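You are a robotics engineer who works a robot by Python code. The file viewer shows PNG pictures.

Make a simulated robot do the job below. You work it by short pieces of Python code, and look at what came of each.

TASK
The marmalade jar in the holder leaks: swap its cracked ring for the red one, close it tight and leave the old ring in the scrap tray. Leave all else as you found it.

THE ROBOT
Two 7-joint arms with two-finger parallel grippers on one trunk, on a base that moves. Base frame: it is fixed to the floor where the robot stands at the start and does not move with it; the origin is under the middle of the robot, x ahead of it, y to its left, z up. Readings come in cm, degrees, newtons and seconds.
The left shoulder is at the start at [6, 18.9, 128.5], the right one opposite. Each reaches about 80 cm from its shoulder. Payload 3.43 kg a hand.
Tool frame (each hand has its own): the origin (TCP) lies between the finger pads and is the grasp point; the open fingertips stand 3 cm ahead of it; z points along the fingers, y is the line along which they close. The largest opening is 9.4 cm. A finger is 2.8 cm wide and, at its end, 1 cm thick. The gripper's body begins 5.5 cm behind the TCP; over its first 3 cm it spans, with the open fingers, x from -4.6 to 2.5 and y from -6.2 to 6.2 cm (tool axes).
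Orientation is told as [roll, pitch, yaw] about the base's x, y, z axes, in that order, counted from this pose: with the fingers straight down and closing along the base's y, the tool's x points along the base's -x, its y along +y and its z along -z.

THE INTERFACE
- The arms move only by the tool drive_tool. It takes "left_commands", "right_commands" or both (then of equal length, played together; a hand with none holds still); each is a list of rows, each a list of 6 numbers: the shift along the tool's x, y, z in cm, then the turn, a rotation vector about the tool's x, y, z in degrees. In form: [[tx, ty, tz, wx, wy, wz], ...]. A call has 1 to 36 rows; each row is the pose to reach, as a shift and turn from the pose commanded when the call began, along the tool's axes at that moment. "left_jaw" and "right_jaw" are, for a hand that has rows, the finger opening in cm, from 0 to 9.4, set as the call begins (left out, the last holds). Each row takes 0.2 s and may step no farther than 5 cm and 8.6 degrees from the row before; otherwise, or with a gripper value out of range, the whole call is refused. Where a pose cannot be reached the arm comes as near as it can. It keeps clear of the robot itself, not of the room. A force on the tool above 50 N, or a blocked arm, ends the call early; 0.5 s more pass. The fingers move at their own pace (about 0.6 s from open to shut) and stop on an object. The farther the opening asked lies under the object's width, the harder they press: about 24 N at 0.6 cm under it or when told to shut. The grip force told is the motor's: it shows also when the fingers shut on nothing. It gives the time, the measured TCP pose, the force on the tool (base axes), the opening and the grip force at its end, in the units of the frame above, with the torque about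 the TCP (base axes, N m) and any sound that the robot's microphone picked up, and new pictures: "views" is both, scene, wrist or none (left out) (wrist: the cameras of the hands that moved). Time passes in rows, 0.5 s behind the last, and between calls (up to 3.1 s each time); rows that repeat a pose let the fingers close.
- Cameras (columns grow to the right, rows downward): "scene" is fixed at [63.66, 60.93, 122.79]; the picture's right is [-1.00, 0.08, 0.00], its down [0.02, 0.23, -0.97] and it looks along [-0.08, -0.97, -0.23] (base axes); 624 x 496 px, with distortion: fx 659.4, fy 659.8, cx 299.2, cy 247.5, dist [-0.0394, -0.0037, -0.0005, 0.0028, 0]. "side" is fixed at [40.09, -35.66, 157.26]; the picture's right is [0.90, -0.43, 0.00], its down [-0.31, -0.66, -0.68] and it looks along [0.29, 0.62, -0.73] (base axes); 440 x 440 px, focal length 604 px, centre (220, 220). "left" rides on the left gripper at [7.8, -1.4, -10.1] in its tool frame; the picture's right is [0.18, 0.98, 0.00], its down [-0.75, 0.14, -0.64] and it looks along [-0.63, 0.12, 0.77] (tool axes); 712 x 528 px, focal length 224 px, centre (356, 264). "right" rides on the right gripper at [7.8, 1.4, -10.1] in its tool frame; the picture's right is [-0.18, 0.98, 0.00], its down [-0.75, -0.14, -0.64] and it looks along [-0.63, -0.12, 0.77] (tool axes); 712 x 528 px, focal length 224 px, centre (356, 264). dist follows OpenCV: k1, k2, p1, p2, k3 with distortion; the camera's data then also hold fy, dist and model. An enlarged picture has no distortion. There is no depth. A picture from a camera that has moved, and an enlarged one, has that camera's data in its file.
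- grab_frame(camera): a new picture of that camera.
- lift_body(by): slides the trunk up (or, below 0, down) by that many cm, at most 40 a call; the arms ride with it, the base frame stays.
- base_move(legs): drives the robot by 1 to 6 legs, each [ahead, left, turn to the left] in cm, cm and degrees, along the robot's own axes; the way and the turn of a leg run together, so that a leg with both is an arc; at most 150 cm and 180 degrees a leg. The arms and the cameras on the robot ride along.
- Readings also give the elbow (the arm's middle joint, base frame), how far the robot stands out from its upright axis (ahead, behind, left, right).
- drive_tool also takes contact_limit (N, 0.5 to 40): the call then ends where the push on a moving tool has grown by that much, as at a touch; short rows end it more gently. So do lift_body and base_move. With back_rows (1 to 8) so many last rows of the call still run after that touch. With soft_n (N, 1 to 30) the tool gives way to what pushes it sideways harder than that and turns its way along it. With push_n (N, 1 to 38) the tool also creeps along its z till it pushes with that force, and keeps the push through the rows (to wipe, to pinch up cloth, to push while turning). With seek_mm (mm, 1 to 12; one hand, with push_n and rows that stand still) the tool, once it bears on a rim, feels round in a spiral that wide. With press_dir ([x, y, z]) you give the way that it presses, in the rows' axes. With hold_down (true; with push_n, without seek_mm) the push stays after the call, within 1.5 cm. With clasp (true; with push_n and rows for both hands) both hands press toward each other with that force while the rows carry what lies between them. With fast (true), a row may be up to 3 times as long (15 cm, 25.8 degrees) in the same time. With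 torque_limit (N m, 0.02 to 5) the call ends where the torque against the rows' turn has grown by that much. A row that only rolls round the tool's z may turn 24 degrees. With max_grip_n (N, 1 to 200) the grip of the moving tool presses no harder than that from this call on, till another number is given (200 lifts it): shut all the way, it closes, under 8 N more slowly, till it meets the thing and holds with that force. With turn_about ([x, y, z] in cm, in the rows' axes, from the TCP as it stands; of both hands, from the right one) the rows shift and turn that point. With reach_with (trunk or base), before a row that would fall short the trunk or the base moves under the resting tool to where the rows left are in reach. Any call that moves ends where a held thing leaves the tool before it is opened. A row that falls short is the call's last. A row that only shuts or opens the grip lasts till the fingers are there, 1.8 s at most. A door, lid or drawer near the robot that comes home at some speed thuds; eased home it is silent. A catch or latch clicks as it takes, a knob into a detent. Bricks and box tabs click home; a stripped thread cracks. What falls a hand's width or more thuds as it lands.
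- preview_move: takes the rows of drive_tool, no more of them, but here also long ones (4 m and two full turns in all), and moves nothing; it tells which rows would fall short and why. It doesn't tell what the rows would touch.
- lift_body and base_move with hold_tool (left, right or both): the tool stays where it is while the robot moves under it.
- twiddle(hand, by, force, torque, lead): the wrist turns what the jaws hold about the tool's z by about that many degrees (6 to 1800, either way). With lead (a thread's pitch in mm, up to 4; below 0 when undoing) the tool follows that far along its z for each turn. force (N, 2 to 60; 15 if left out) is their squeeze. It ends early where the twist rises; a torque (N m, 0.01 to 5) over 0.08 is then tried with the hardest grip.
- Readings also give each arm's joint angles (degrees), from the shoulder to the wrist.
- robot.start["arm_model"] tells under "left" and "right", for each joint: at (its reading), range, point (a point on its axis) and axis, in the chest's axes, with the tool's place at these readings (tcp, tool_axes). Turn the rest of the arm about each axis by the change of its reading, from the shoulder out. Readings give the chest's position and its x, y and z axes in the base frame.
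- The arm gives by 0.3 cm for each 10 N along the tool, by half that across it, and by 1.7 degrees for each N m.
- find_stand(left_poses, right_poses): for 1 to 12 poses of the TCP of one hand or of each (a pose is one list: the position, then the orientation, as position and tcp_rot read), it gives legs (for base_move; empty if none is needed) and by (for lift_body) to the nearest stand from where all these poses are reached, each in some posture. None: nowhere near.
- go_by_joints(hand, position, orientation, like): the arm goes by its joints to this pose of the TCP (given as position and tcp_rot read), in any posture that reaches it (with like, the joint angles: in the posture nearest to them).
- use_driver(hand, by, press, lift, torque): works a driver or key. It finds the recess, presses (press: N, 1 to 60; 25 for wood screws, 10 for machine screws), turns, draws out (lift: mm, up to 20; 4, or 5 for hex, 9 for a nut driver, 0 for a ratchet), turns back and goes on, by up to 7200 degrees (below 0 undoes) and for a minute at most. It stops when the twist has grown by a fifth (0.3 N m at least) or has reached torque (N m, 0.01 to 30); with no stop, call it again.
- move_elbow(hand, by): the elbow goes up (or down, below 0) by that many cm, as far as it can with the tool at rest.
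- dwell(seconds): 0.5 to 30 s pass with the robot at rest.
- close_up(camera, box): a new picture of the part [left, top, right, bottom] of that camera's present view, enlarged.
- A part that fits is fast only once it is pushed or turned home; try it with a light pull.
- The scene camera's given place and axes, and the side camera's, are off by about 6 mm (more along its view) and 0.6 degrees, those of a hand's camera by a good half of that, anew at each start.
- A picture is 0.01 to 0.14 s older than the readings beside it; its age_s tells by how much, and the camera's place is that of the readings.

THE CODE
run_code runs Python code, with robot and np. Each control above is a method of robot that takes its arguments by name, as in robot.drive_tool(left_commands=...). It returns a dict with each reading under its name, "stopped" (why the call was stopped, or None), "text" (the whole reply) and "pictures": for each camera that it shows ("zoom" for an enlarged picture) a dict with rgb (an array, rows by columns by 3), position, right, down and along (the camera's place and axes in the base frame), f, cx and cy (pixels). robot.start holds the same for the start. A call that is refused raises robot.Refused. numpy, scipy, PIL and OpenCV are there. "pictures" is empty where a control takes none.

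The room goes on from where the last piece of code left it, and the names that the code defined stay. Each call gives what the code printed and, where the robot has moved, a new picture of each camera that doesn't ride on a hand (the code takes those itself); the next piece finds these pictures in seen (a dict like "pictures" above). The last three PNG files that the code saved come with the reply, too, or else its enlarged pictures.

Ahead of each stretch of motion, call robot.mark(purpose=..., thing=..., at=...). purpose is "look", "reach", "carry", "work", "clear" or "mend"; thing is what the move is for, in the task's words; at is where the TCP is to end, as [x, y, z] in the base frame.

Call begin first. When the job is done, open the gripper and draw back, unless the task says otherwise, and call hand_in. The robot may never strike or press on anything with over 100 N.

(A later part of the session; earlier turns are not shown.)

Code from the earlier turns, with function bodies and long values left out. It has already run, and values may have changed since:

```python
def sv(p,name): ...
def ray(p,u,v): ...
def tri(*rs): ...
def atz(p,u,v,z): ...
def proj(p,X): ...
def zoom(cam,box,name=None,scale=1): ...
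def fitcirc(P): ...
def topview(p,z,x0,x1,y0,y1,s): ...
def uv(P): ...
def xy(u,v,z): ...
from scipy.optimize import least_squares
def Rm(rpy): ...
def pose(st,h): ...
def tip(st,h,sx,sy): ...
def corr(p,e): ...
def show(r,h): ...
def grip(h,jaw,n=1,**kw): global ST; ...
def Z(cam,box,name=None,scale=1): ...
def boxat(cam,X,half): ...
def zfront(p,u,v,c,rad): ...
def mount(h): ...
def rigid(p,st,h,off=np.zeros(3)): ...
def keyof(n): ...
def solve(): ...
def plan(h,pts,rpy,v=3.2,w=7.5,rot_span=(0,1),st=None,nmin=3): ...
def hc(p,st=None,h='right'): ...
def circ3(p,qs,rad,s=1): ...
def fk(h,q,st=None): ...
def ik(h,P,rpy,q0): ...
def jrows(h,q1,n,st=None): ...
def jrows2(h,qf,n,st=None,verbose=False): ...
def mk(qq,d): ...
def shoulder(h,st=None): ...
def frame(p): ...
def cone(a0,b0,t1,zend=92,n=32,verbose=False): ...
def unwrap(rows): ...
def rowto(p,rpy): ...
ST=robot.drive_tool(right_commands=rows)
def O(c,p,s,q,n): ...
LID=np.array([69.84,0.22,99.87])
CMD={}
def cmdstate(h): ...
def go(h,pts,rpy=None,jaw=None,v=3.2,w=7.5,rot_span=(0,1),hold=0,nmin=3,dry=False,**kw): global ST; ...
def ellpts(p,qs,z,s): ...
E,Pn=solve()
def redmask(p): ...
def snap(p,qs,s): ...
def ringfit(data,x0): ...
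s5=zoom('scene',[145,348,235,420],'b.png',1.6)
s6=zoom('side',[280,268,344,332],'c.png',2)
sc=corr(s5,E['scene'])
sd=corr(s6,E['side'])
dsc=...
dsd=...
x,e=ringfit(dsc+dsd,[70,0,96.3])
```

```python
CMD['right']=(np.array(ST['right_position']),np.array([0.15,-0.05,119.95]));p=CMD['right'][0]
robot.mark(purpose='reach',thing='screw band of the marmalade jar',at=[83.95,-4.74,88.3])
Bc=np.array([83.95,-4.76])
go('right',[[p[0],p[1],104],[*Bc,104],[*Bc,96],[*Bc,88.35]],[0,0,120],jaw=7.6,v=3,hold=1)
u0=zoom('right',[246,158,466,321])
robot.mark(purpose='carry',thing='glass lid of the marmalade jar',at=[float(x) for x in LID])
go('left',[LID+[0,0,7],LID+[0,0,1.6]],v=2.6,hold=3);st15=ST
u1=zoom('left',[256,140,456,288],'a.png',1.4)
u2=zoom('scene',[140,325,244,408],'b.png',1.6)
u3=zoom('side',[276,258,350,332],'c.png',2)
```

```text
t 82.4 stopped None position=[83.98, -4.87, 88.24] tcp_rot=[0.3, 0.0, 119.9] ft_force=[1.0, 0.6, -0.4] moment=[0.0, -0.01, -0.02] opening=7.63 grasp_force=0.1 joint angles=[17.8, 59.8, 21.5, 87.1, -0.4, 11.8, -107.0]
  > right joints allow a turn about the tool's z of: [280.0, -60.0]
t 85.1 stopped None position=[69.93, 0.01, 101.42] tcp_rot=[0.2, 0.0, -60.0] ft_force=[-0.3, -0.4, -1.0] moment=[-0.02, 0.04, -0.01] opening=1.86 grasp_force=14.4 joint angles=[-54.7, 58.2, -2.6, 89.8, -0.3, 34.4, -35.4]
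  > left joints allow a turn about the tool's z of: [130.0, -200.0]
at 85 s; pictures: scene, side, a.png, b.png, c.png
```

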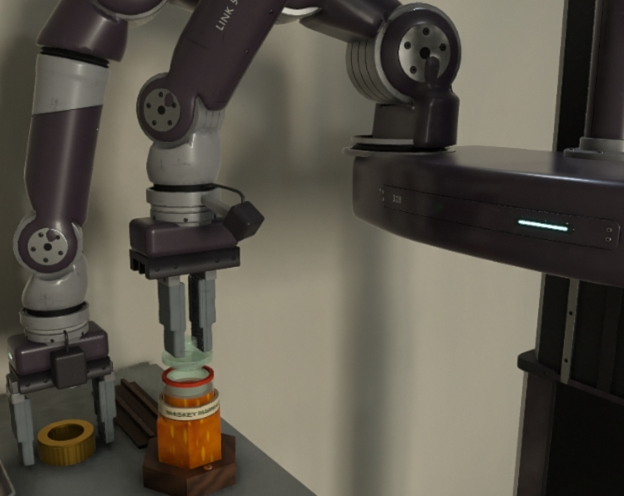

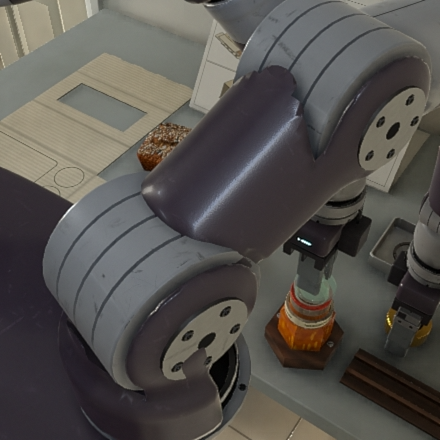

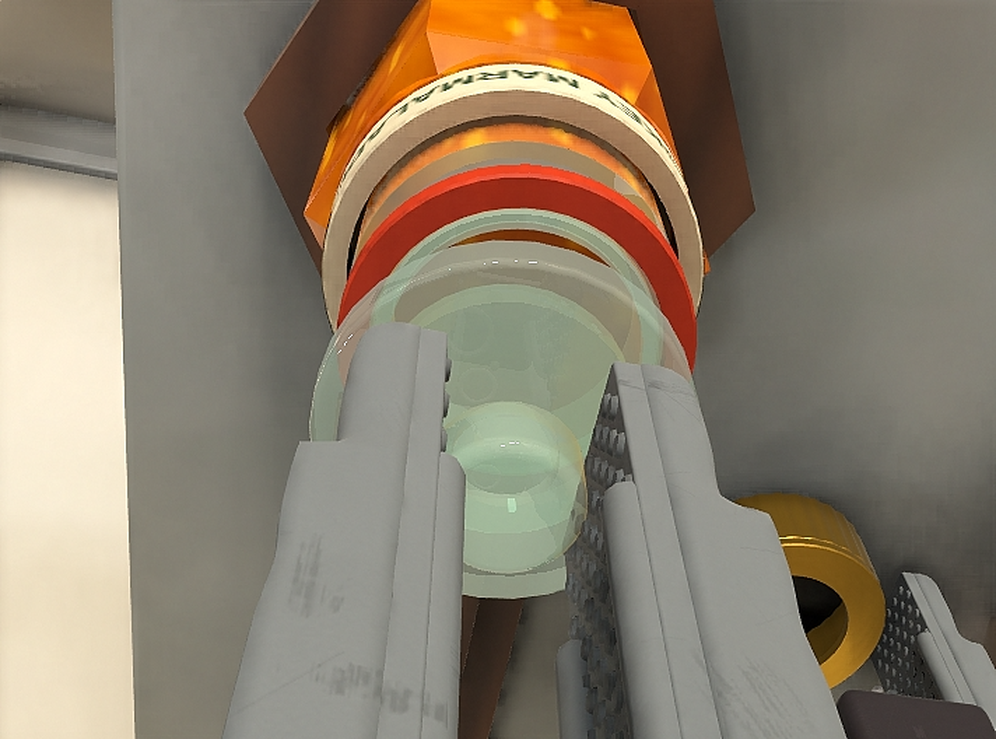

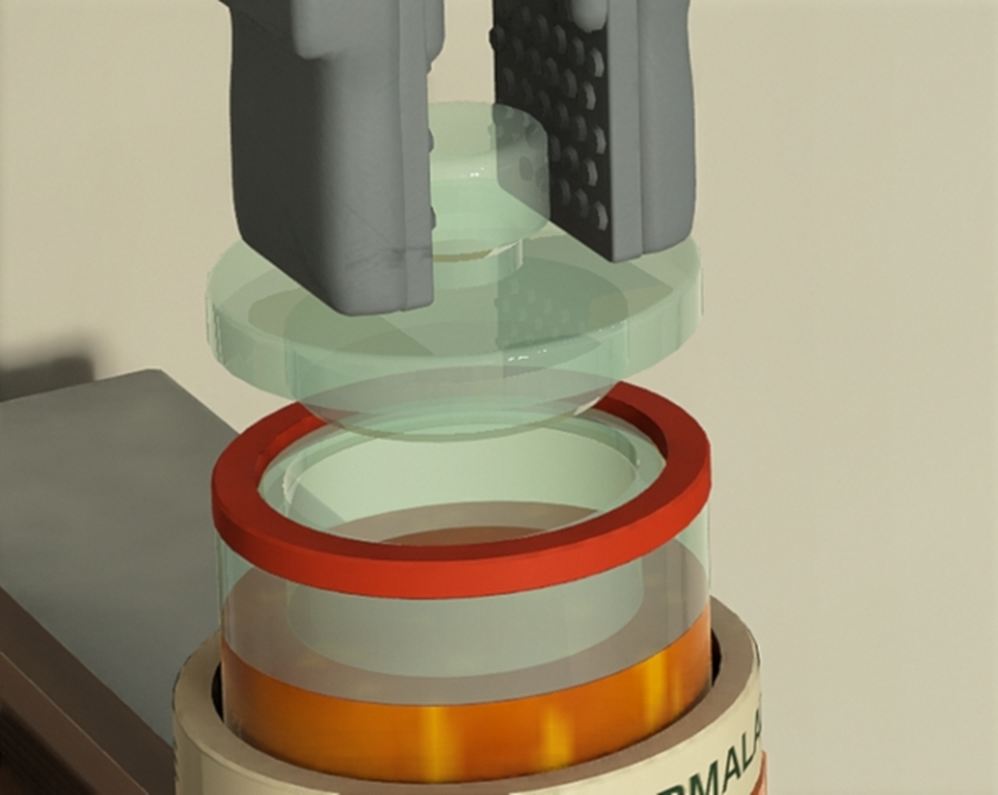

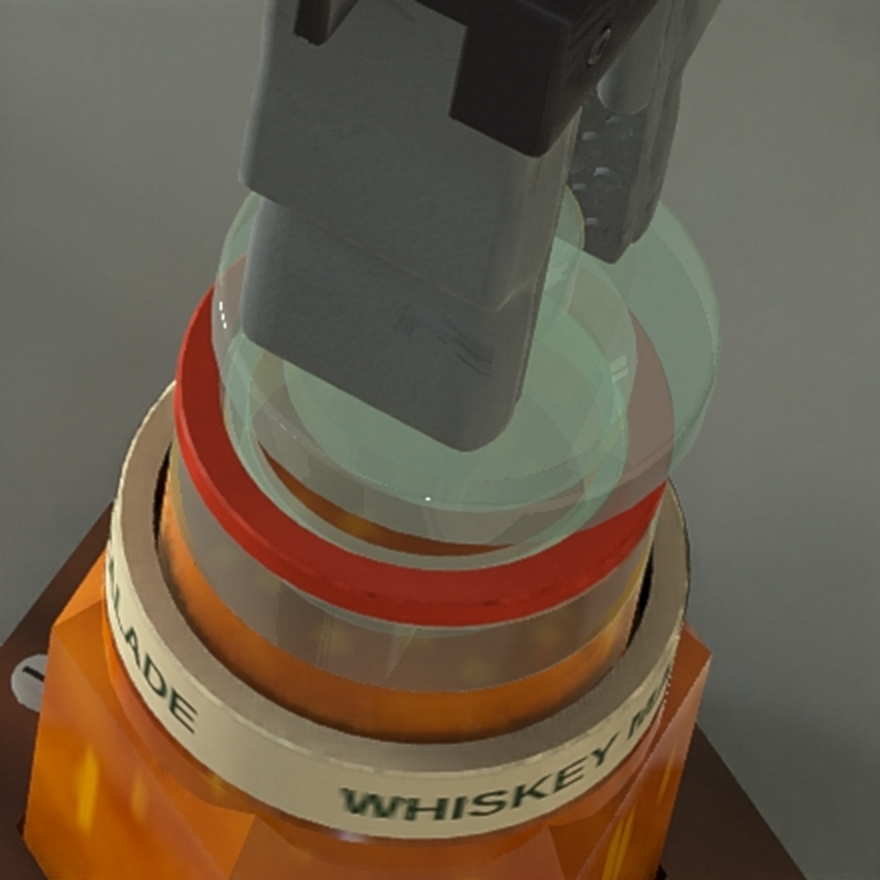

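```python
def axisfit(tans):
    def f(x):
        out=[]
        for cam,q,sg in tans:
            o,d=ray(cam,*q);d2=d[:2]/np.linalg.norm(d[:2]);w=x[:2]-o[:2];out.append((d2[0]*w[1]-d2[1]*w[0])-sg*x[2])
        return out
    r=least_squares(f,[70,0,2.6]);return r.x,r.fun
sc=corr(u2,E['scene']);sd=corr(u3,E['side'])
lid,_=axisfit([(sc,(206/1.6,320/1.6),-1),(sc,(703/1.6,285/1.6),1),(sd,(213/2,295/2),-1),(sd,(717/2,362/2),1)]);print(lid,_)
nk,_=axisfit([(sc,(220/1.6,620/1.6),-1),(sc,(711/1.6,600/1.6),1),(sd,(170/2,460/2),-1),(sd,(650/2,555/2),1)]);print(nk,_)
d=nk[:2]-lid[:2];print('picture',d,'reading',LID[:2]-ST['left_position'][:2])
```

```text
[70.017 -0.312  2.569] [-0.009  0.011  0.011 -0.009]
[69.982 -0.056  2.562] [-0.003  0.004  0.004 -0.003]
picture [-0.035  0.256] reading [-0.09  0.21]
at 85 s; pictures: none, as the robot has not moved
```

```python
c=CMD['left'][0]+[-0.04,0.17,0]
go('left',[c+[0,0,-.25],c+[0,0,-1.75]],v=.2,contact_limit=3,hold=1)
u4=zoom('left',[256,140,456,288],'a.png',1.4)
u5=zoom('scene',[140,335,244,418],'b.png',1.6)
```

```text
t 88.0 stopped stopped in row 12 (left hand): the force on the tool changed by as much as was asked; the commanded pose now lies on the row's line, as far along as the tool got position=[69.73, 0.19, 99.91] tcp_rot=[0.2, 0.1, -60.0] ft_force=[-0.1, 1.5, -1.5] moment=[0.04, -0.05, 0.02] opening=1.86 grasp_force=13.9 joint angles=[-54.5, 59.6, -1.8, 89.1, -0.4, 32.8, -35.4]
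  > left joints allow a turn about the tool's z of: [130.0, -200.0]
  > stopped in row 12 (left hand): the force on the tool changed by as much as was asked; the commanded pose now lies on the row's line, as far along as the tool got
at 88 s; pictures: scene, side, a.png, b.png
```

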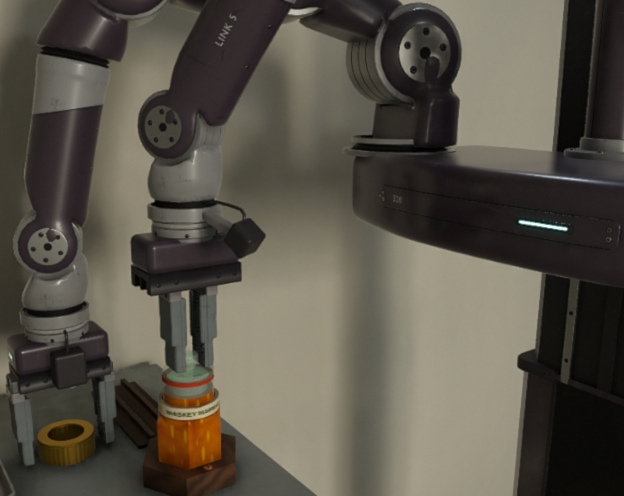

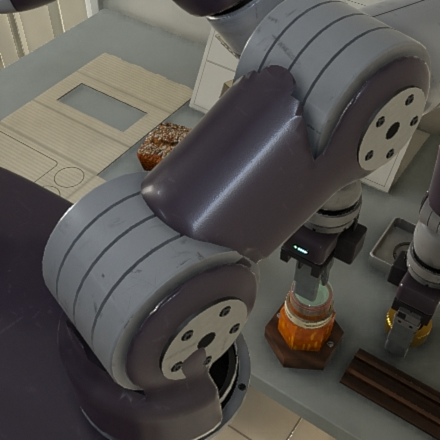

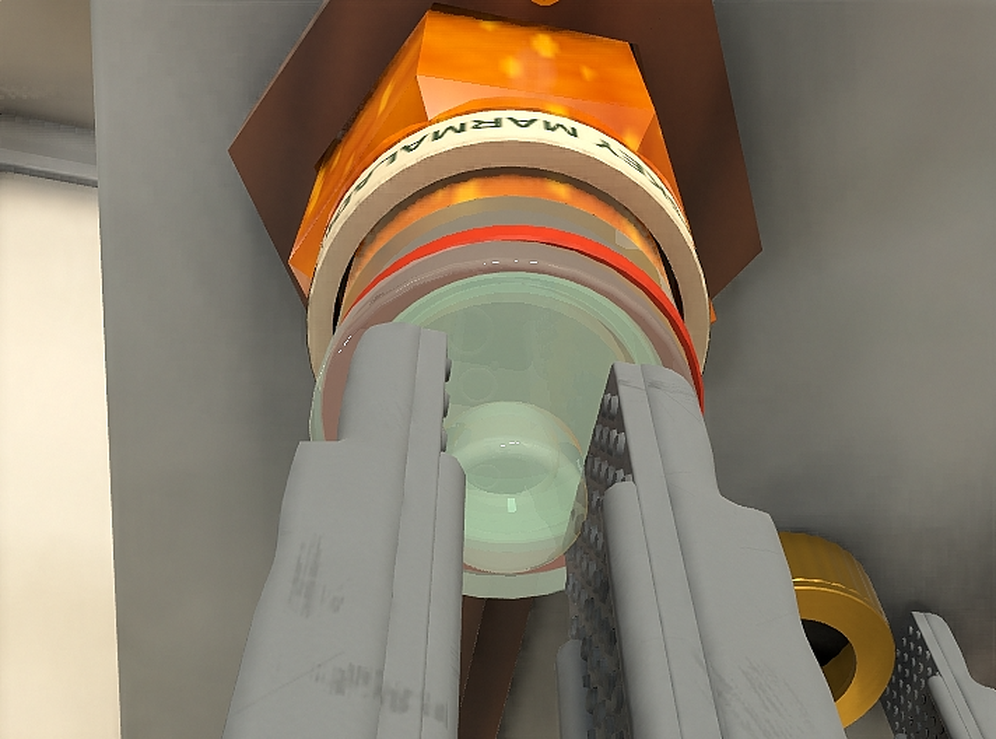

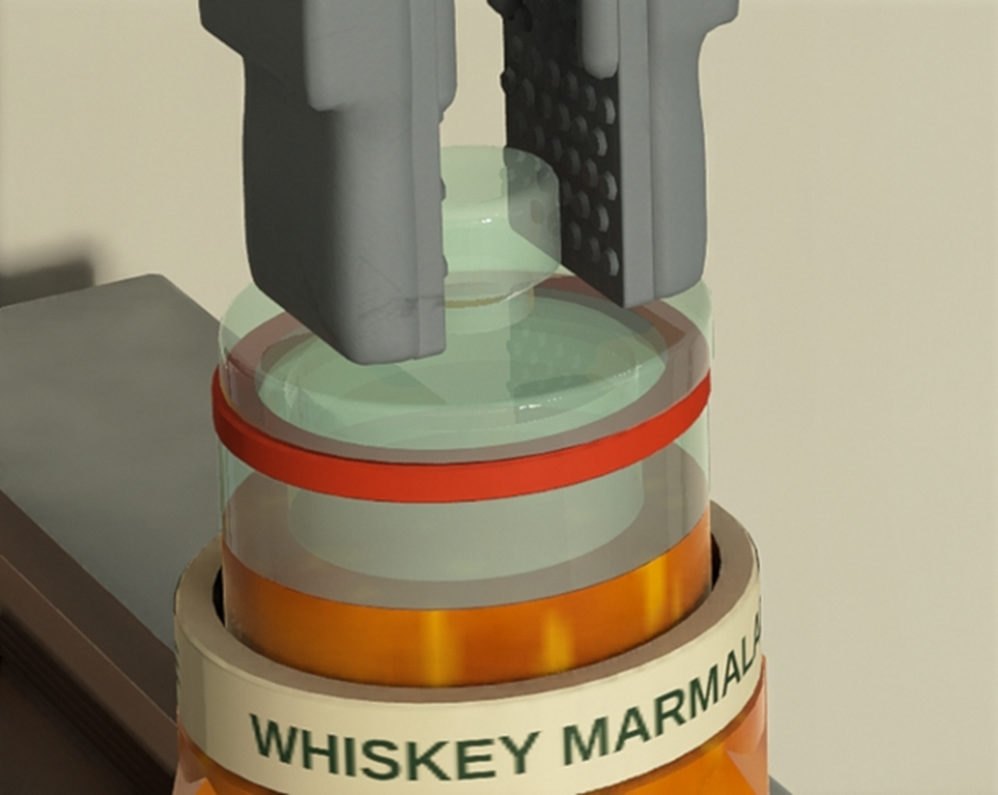

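```python
PARK2=xy(57,-8,110)
robot.mark(purpose='clear',thing='glass lid of the marmalade jar',at=[float(x) for x in PARK2])
grip('left',3.6)
go('left',[CMD['left'][0]+[0,0,9],PARK2],v=3.4)
v0=zoom('scene',[140,335,244,418],'a.png',1.6)
robot.mark(purpose='reach',thing='screw band of the marmalade jar',at=[83.95,-4.76,88.3])
grip('right',0,max_grip_n=200)
v1=zoom('right',[246,158,466,321],'b.png',1.4)
v2=zoom('scene',[0,375,150,494],'c.png',1.4)
```

```text
t 88.6 stopped None position=[69.85, 0.1, 99.95] tcp_rot=[0.1, 0.1, -60.0] ft_force=[-0.6, 0.5, 0.4] moment=[0.02, -0.02, 0.0] opening=3.59 grasp_force=0.0 joint angles=[-54.6, 59.6, -1.8, 89.2, -0.4, 32.9, -35.4]
  > left joints allow a turn about the tool's z of: [130.0, -200.0]
t 91.3 stopped None position=[53.15, 21.56, 110.01] tcp_rot=[0.3, -0.2, -60.1] ft_force=[0.4, 0.0, -0.3] moment=[0.0, -0.02, 0.0] opening=3.59 grasp_force=0.1 joint angles=[-25.3, 17.8, 8.8, 136.9, 0.5, 16.0, -65.5]
  > left joints allow a turn about the tool's z of: [110.0, -230.0]
t 92.2 stopped None position=[83.95, -4.92, 88.27] tcp_rot=[0.4, -0.1, 119.9] ft_force=[0.4, -0.8, 0.8] moment=[0.0, 0.0, 0.0] opening=5.89 grasp_force=23.9 joint angles=[17.9, 60.0, 21.3, 86.9, -0.1, 12.1, -107.4]
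  > right joints allow a turn about the tool's z of: [280.0, -60.0]
at 92 s; pictures: scene, side, a.png, b.png, c.png
```

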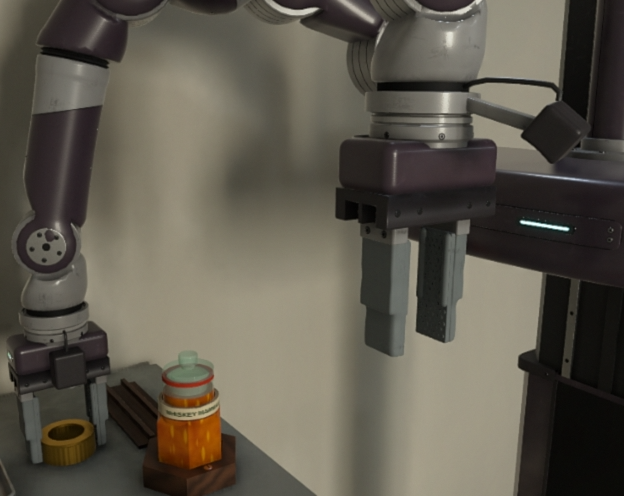

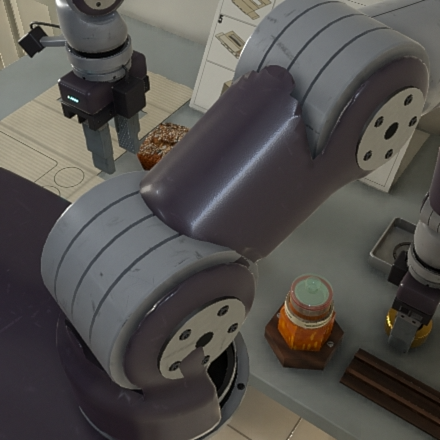

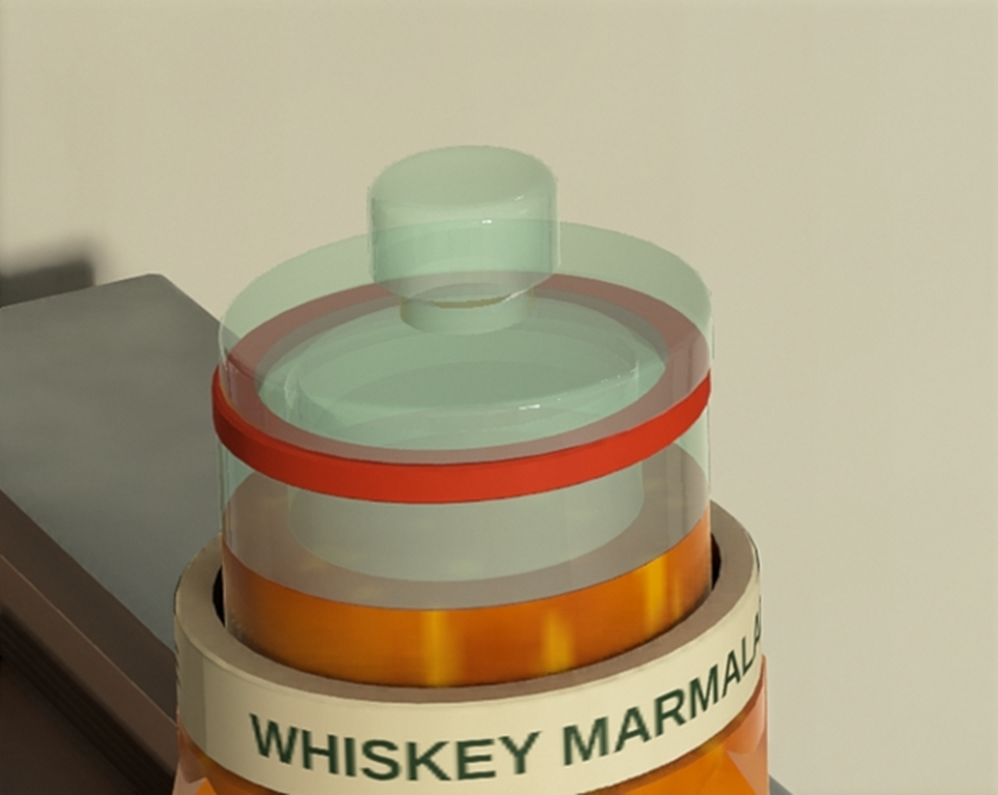

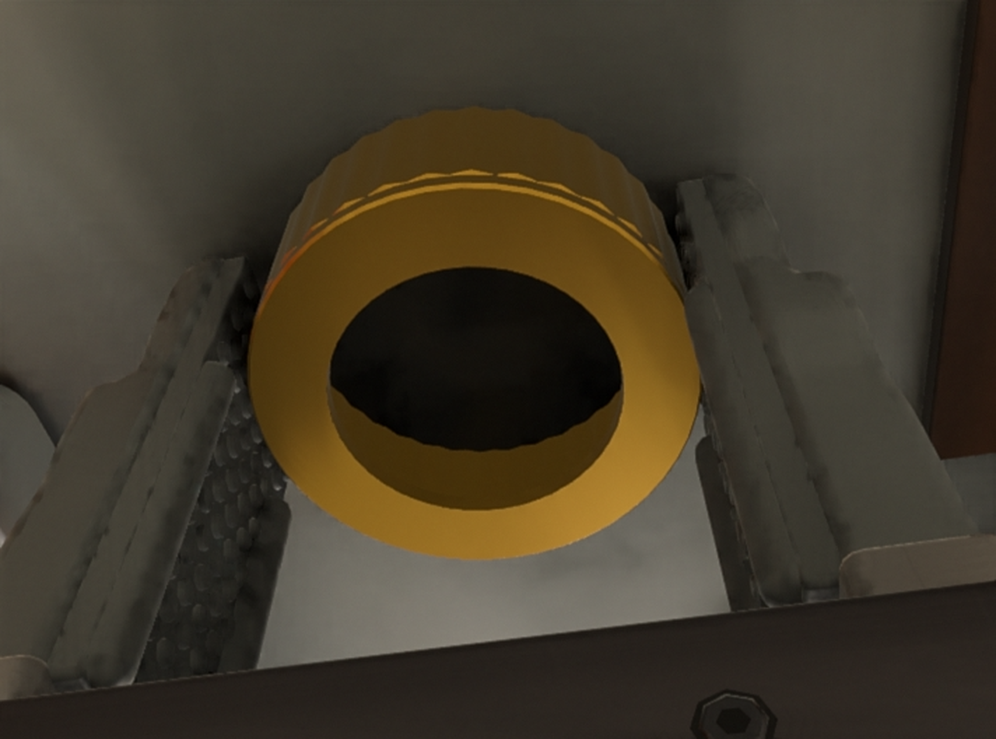

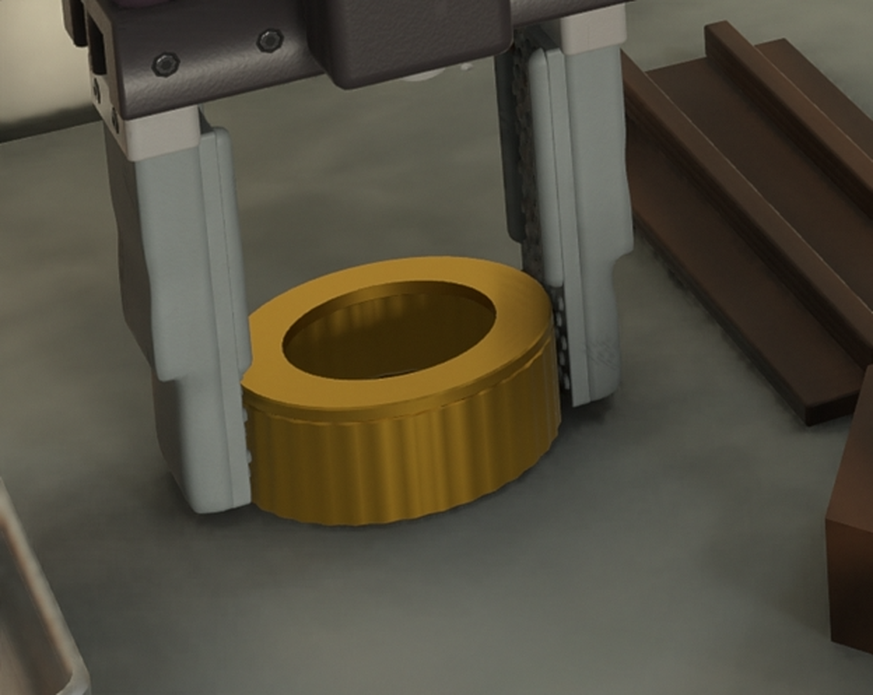

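```python
X,_=circ3(hc(v1),[(477,267),(624,385),(475,510),(329,385)],1.935,1.4);P,Rr=pose(ST,'right');bo=Rr.T@(X-P);print(bo)
J=np.array([69.985,-0.05]);G=J-(Rm([0,0,120])@[bo[0],0,0])[:2];print(G)
CMD['right']=(np.array([83.95,-4.88,88.28]),np.array([0.3,-0.05,119.9]));p=CMD['right'][0]
robot.mark(purpose='carry',thing='screw band of the marmalade jar',at=[float(G[0]),float(G[1]),98.6])
go('right',[[p[0],p[1],99],[p[0],p[1],105],[*G,105],[*G,103],[*G,100.3]],[0.2,0,120],v=2.4,hold=3);st16=ST
print(np.array(plan.path).round(1))
w1=zoom('right',[246,140,466,303],'a.png',1.5)
w2=zoom('scene',[140,325,244,408],'b.png',1.6)
w3=zoom('side',[276,258,350,332],'c.png',2)
```

```text
[-0.184  0.01   0.869]
[70.077 -0.209]
t 96.2 stopped None position=[70.16, -0.22, 100.27] tcp_rot=[0.3, -0.1, 119.8] ft_force=[0.1, 0.0, -0.6] moment=[-0.01, 0.0, 0.01] opening=5.89 grasp_force=24.3 joint angles=[1.8, 26.9, 30.2, 119.7, 0.5, 3.5, -92.0]
  > right joints allow a turn about the tool's z of: [360.0, -240.0]
[[ 70.3 -46.2  89.2 119.9]
 [ 70.3 -46.2  91.1 119.9]
 [ 70.3 -46.2  93.4 119.9]
 [ 70.3 -46.2  95.8 119.9]
 [ 70.3 -46.2  98.1 119.9]
 [ 70.3 -46.2 100.4 119.9]
 [ 70.2 -46.1 102.8 119.9]
 [ 69.  -44.8 104.3 120. ]
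 [ 67.5 -43.1 104.8 120. ]
 [ 66.  -41.4 105.  120. ]
 [ 64.5 -39.6 105.  120. ]
 [ 62.9 -37.9 104.9 120. ]
 [ 61.4 -36.1 104.6 120. ]
 [ 60.6 -35.2 103.1 120. ]
 [ 60.6 -35.2 101.2 120. ]
 [ 60.6 -35.2 100.3 120. ]]
at 96 s; pictures: scene, side, a.png, b.png, c.png
```

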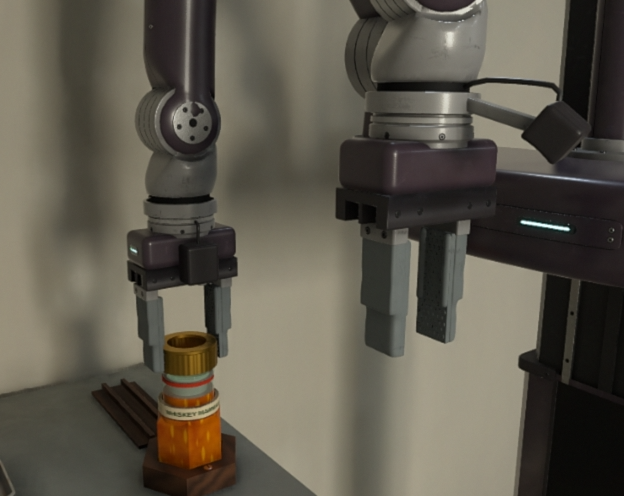

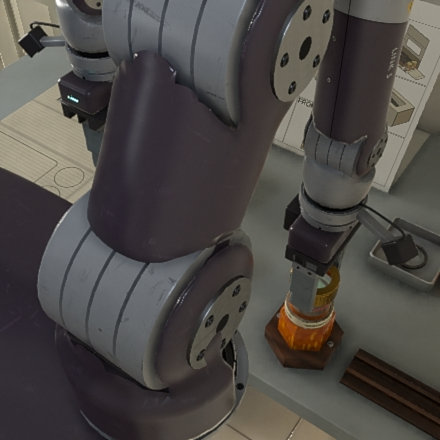

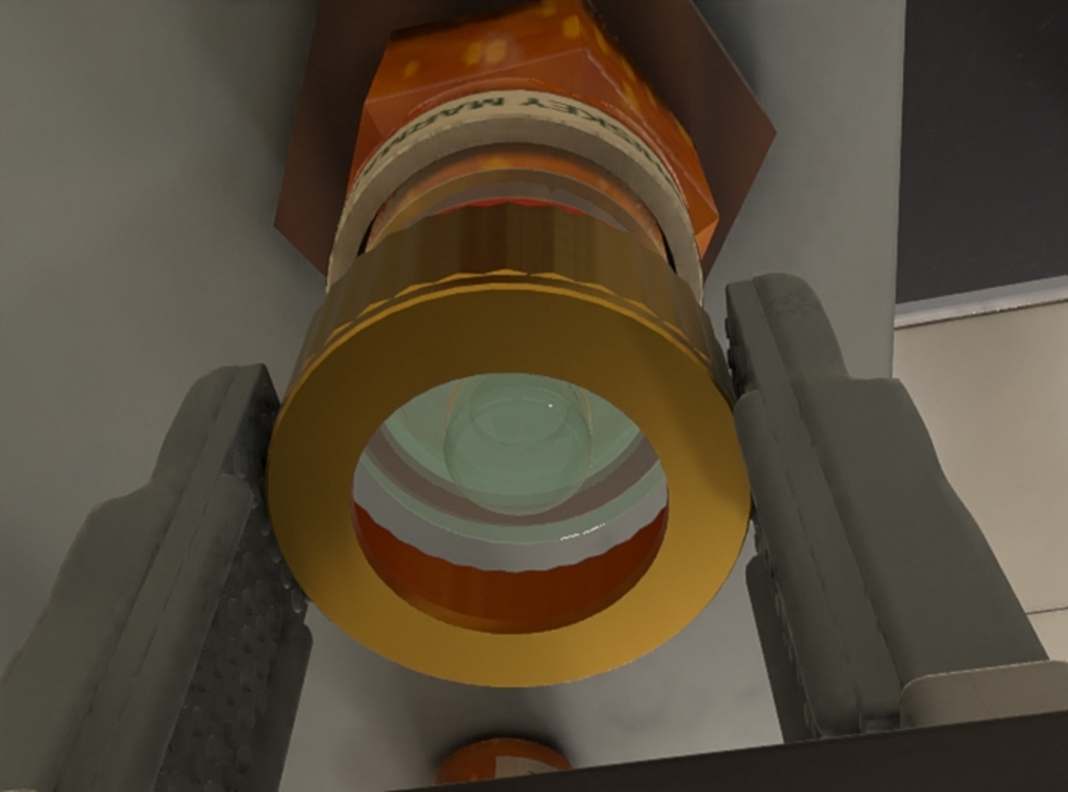

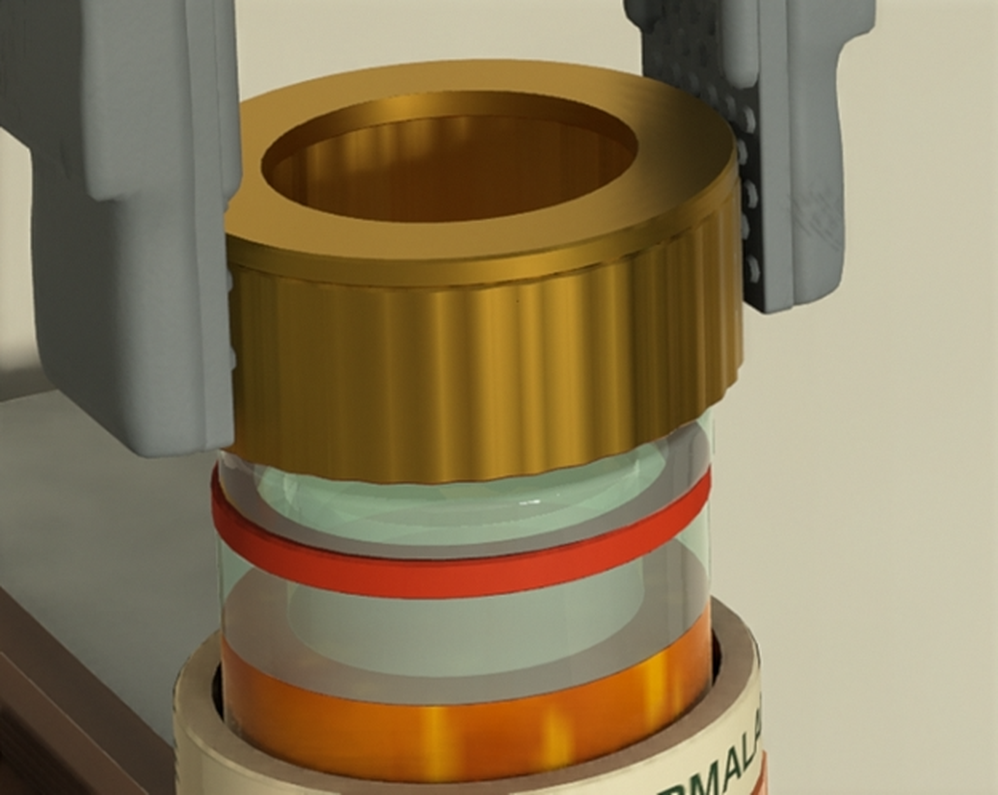

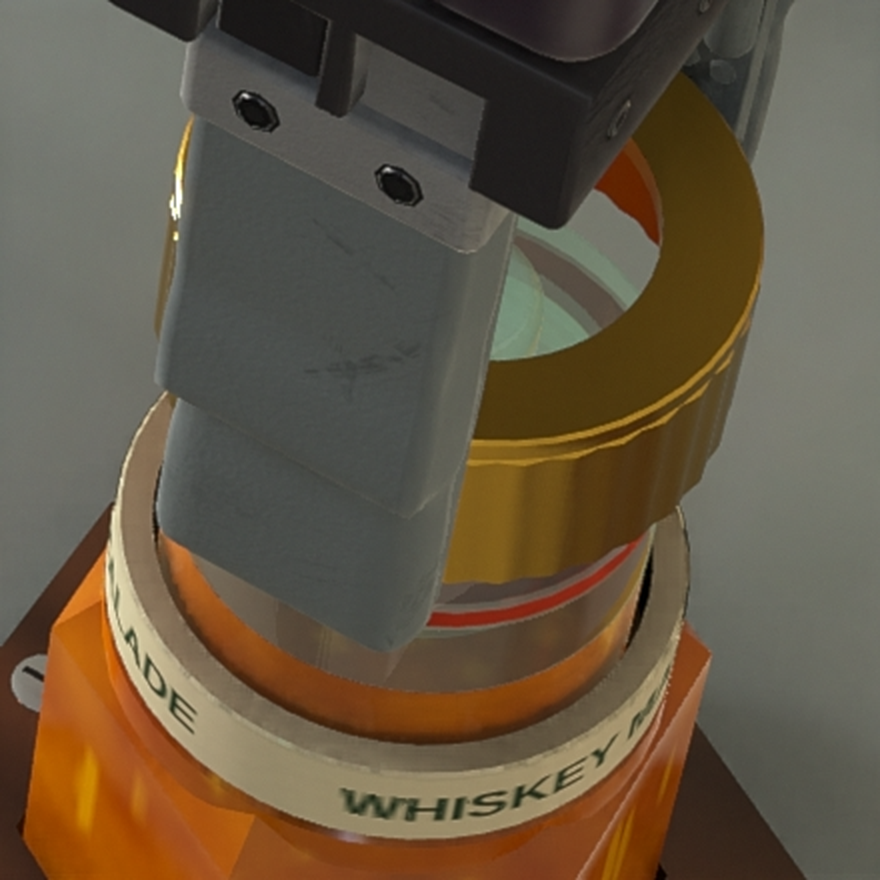

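```python
sc=corr(w2,E['scene']);sd=corr(w3,E['side'])
dat=[(sc,1.6,[(261,168),(638,146),(460,90),(440,223)],1.936),(sc,1.6,[(480,59),(736,143),(430,260)],2.924),(sd,2,[(663,225),(495,361),(600,331),(645,283)],1.936),(sd,2,[(763,235),(490,442),(660,403)],2.924)]
f=lambda x:[np.linalg.norm(atz(c,u/s,v/s,x[2])-x)-r for c,s,qs,r in dat for u,v in qs]
r=least_squares(f,[70,0,99.4]);print(r.x,r.fun)
bd,_=axisfit([(sc,(742/1.6,250/1.6),1),(sd,(163/2,265/2),-1),(sd,(742/2,360/2),1)]);print(bd)
print('offset',r.x[:2]-J)
```

```text
[69.99  -0.088 99.375] [ 0.017 -0.011  0.013 -0.008 -0.017  0.02   0.002 -0.001  0.007 -0.004
 -0.022  0.009  0.004  0.008]
[69.969 -0.126  2.959]
offset [ 0.005 -0.038]
at 96 s; pictures: none, as the robot has not moved
```

```python
c=CMD['right'][0]+[-0.01,0.03,0]
go('right',[c+[0,0,-.2],c+[0,0,-2.3]],v=.25,contact_limit=4,hold=1);st17=ST
w4=zoom('right',[246,140,466,303],'a.png',1.5)
w5=zoom('scene',[145,342,235,414],'b.png',1.6)
```

```text
t 98.7 stopped stopped in row 10 (right hand): the force on the tool changed by as much as was asked; the commanded pose now lies on the row's line, as far along as the tool got position=[70.07, -0.14, 98.65] tcp_rot=[0.3, -0.1, 119.8] ft_force=[0.9, -2.1, -1.1] moment=[0.0, 0.0, 0.0] opening=5.89 grasp_force=24.3 joint angles=[1.7, 29.6, 31.5, 117.7, 1.1, 1.3, -92.4]
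  > right joints allow a turn about the tool's z of: [360.0, -240.0]
  > stopped in row 10 (right hand): the force on the tool changed by as much as was asked; the commanded pose now lies on the row's line, as far along as the tool got
at 99 s; pictures: scene, side, a.png, b.png
```

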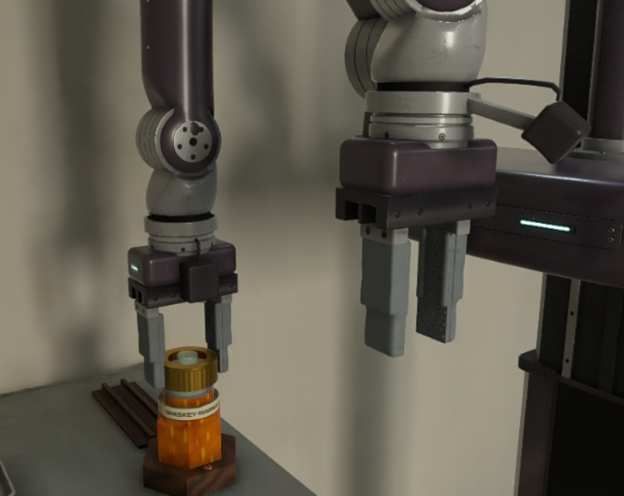

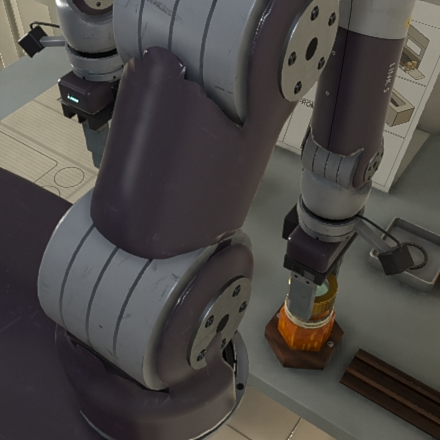

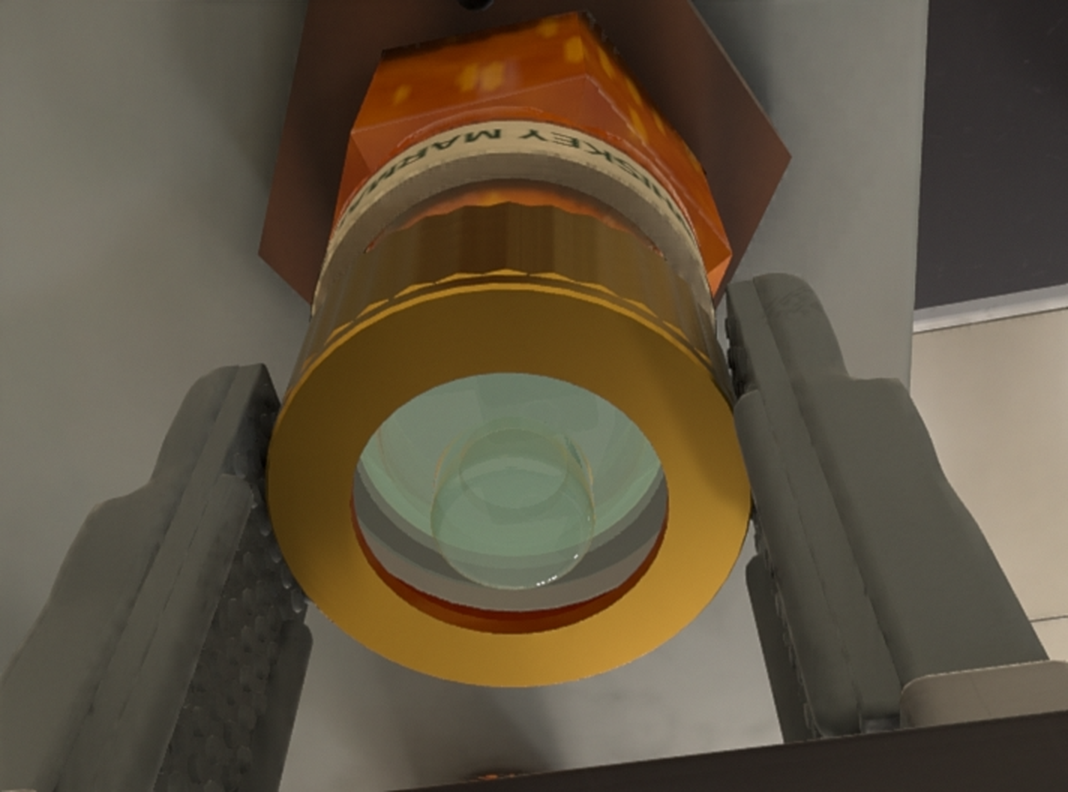

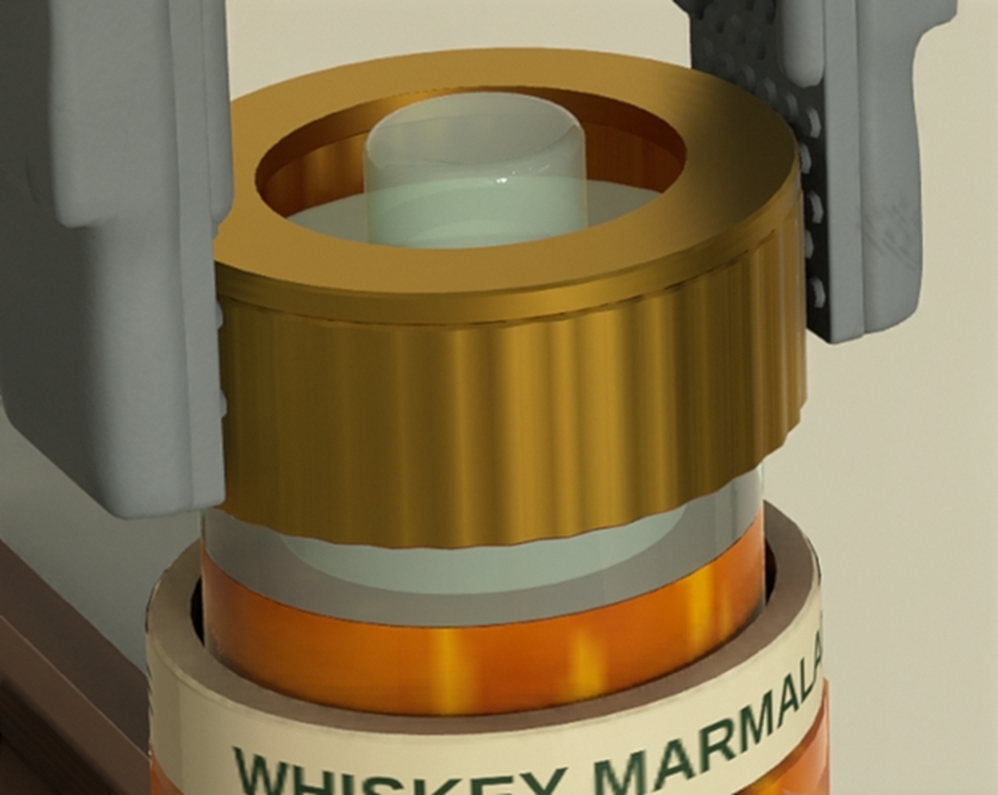

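```python
robot.mark(purpose='work',thing='screw band of the marmalade jar',at=[69.98,-0.05,97.9])
def rollrows(total,step,dz=0):
    n=int(np.ceil(abs(total)/step+1));sp=np.ones(n);sp[0]=sp[-1]=.5
    return [[0,0,float(dz*t),0,0,float(total*t)] for t in np.cumsum(sp)/sp.sum()]
for step in (14,8.4):
    try:
        ST=robot.drive_tool(right_commands=rollrows(220,step),turn_about=[-0.16,0,0],push_n=4,torque_limit=0.5);show(ST,'right');break
    except robot.Refused as e: print(e)
w6=zoom('right',[246,140,466,303],'a.png',1.5)
w7=zoom('scene',[145,342,235,414],'b.png',1.6)
```

```text
t 102.5 stopped None position=[69.92, 0.2, 98.3] tcp_rot=[0.1, 0.0, -100.0] ft_force=[-0.3, -1.2, 2.9] moment=[-0.04, -0.05, 0.07] opening=5.89 grasp_force=24.4 joint angles=[0.9, 31.3, 29.7, 118.7, 103.4, -0.2, 26.0]
  > right joints allow a turn about the tool's z of: [200.0, -360.0]
at 102 s; pictures: scene, side, a.png, b.png
```

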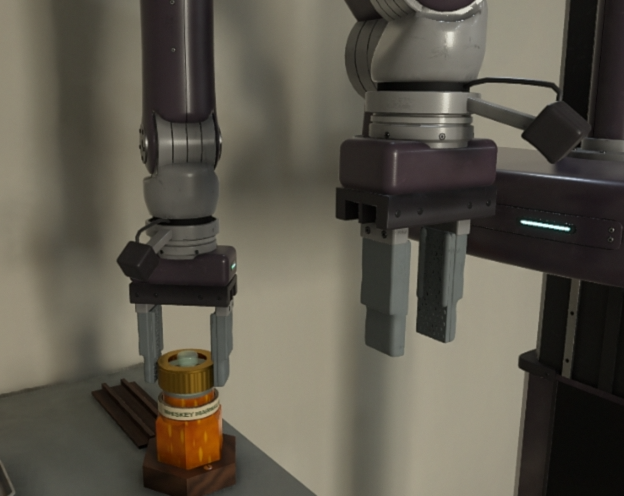

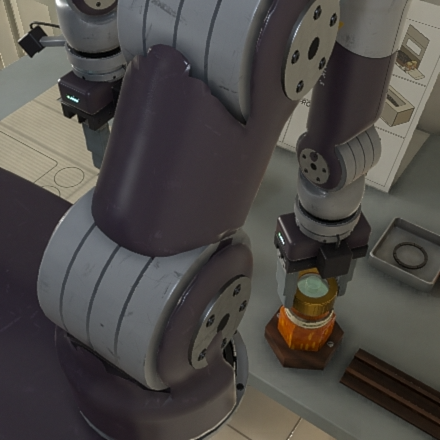

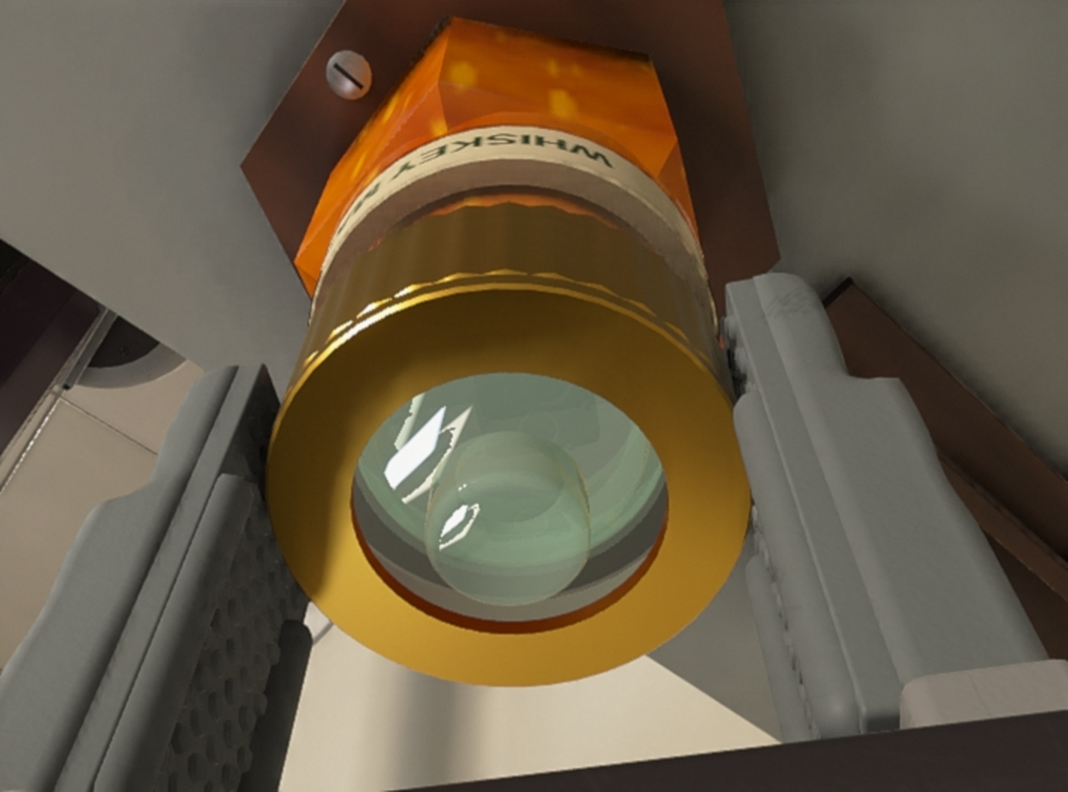

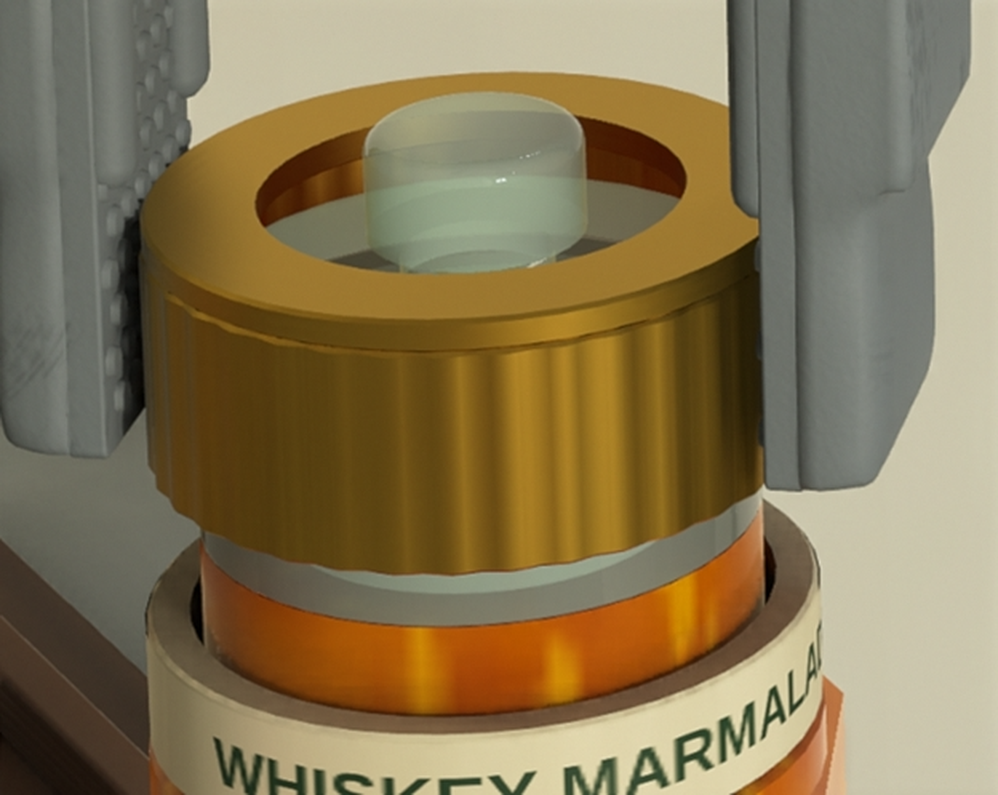

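```python
rows=rollrows(170,16);print(robot.preview_move(right_commands=rows)['text'])
ST=robot.drive_tool(right_commands=rows,turn_about=[-0.16,0,0],push_n=4,torque_limit=0.5);show(ST,'right')
w8=zoom('scene',[145,342,235,414],'a.png',1.6)
rows=rollrows(-450,22);rows=[[0]*6]*2+[[-0.16*r[5]/-450,0,0,0,0,r[5]] for r in rows];print(len(rows),robot.preview_move(right_commands=rows)['text'])
```

```text
every row is in reach
t 105.4 stopped None position=[69.94, -0.24, 98.12] tcp_rot=[0.0, 0.1, 89.6] ft_force=[1.5, -2.0, 7.7] moment=[0.02, 0.06, 0.06] opening=5.89 grasp_force=23.4 joint angles=[1.6, 30.2, 32.2, 117.4, 165.2, -0.2, 133.9]
  > right joints allow a turn about the tool's z of: [30.0, -360.0]
Traceback (most recent call last):
  File "code54", line 5, in <module>
    rows=rollrows(-450,22);rows=[[0]*6]*2+[[-0.16*r[5]/-450,0,0,0,0,r[5]] for r in rows];print(len(rows),robot.preview_move(right_commands=rows)['text'])
                                                                                                         ~~~~~~~~~~~~~~~~~~^^^^^^^^^^^^^^^^^^^^^
Refused: -417.8571428571429 is not a number from -400 to 400
at 105 s; pictures: scene, side, a.png
```

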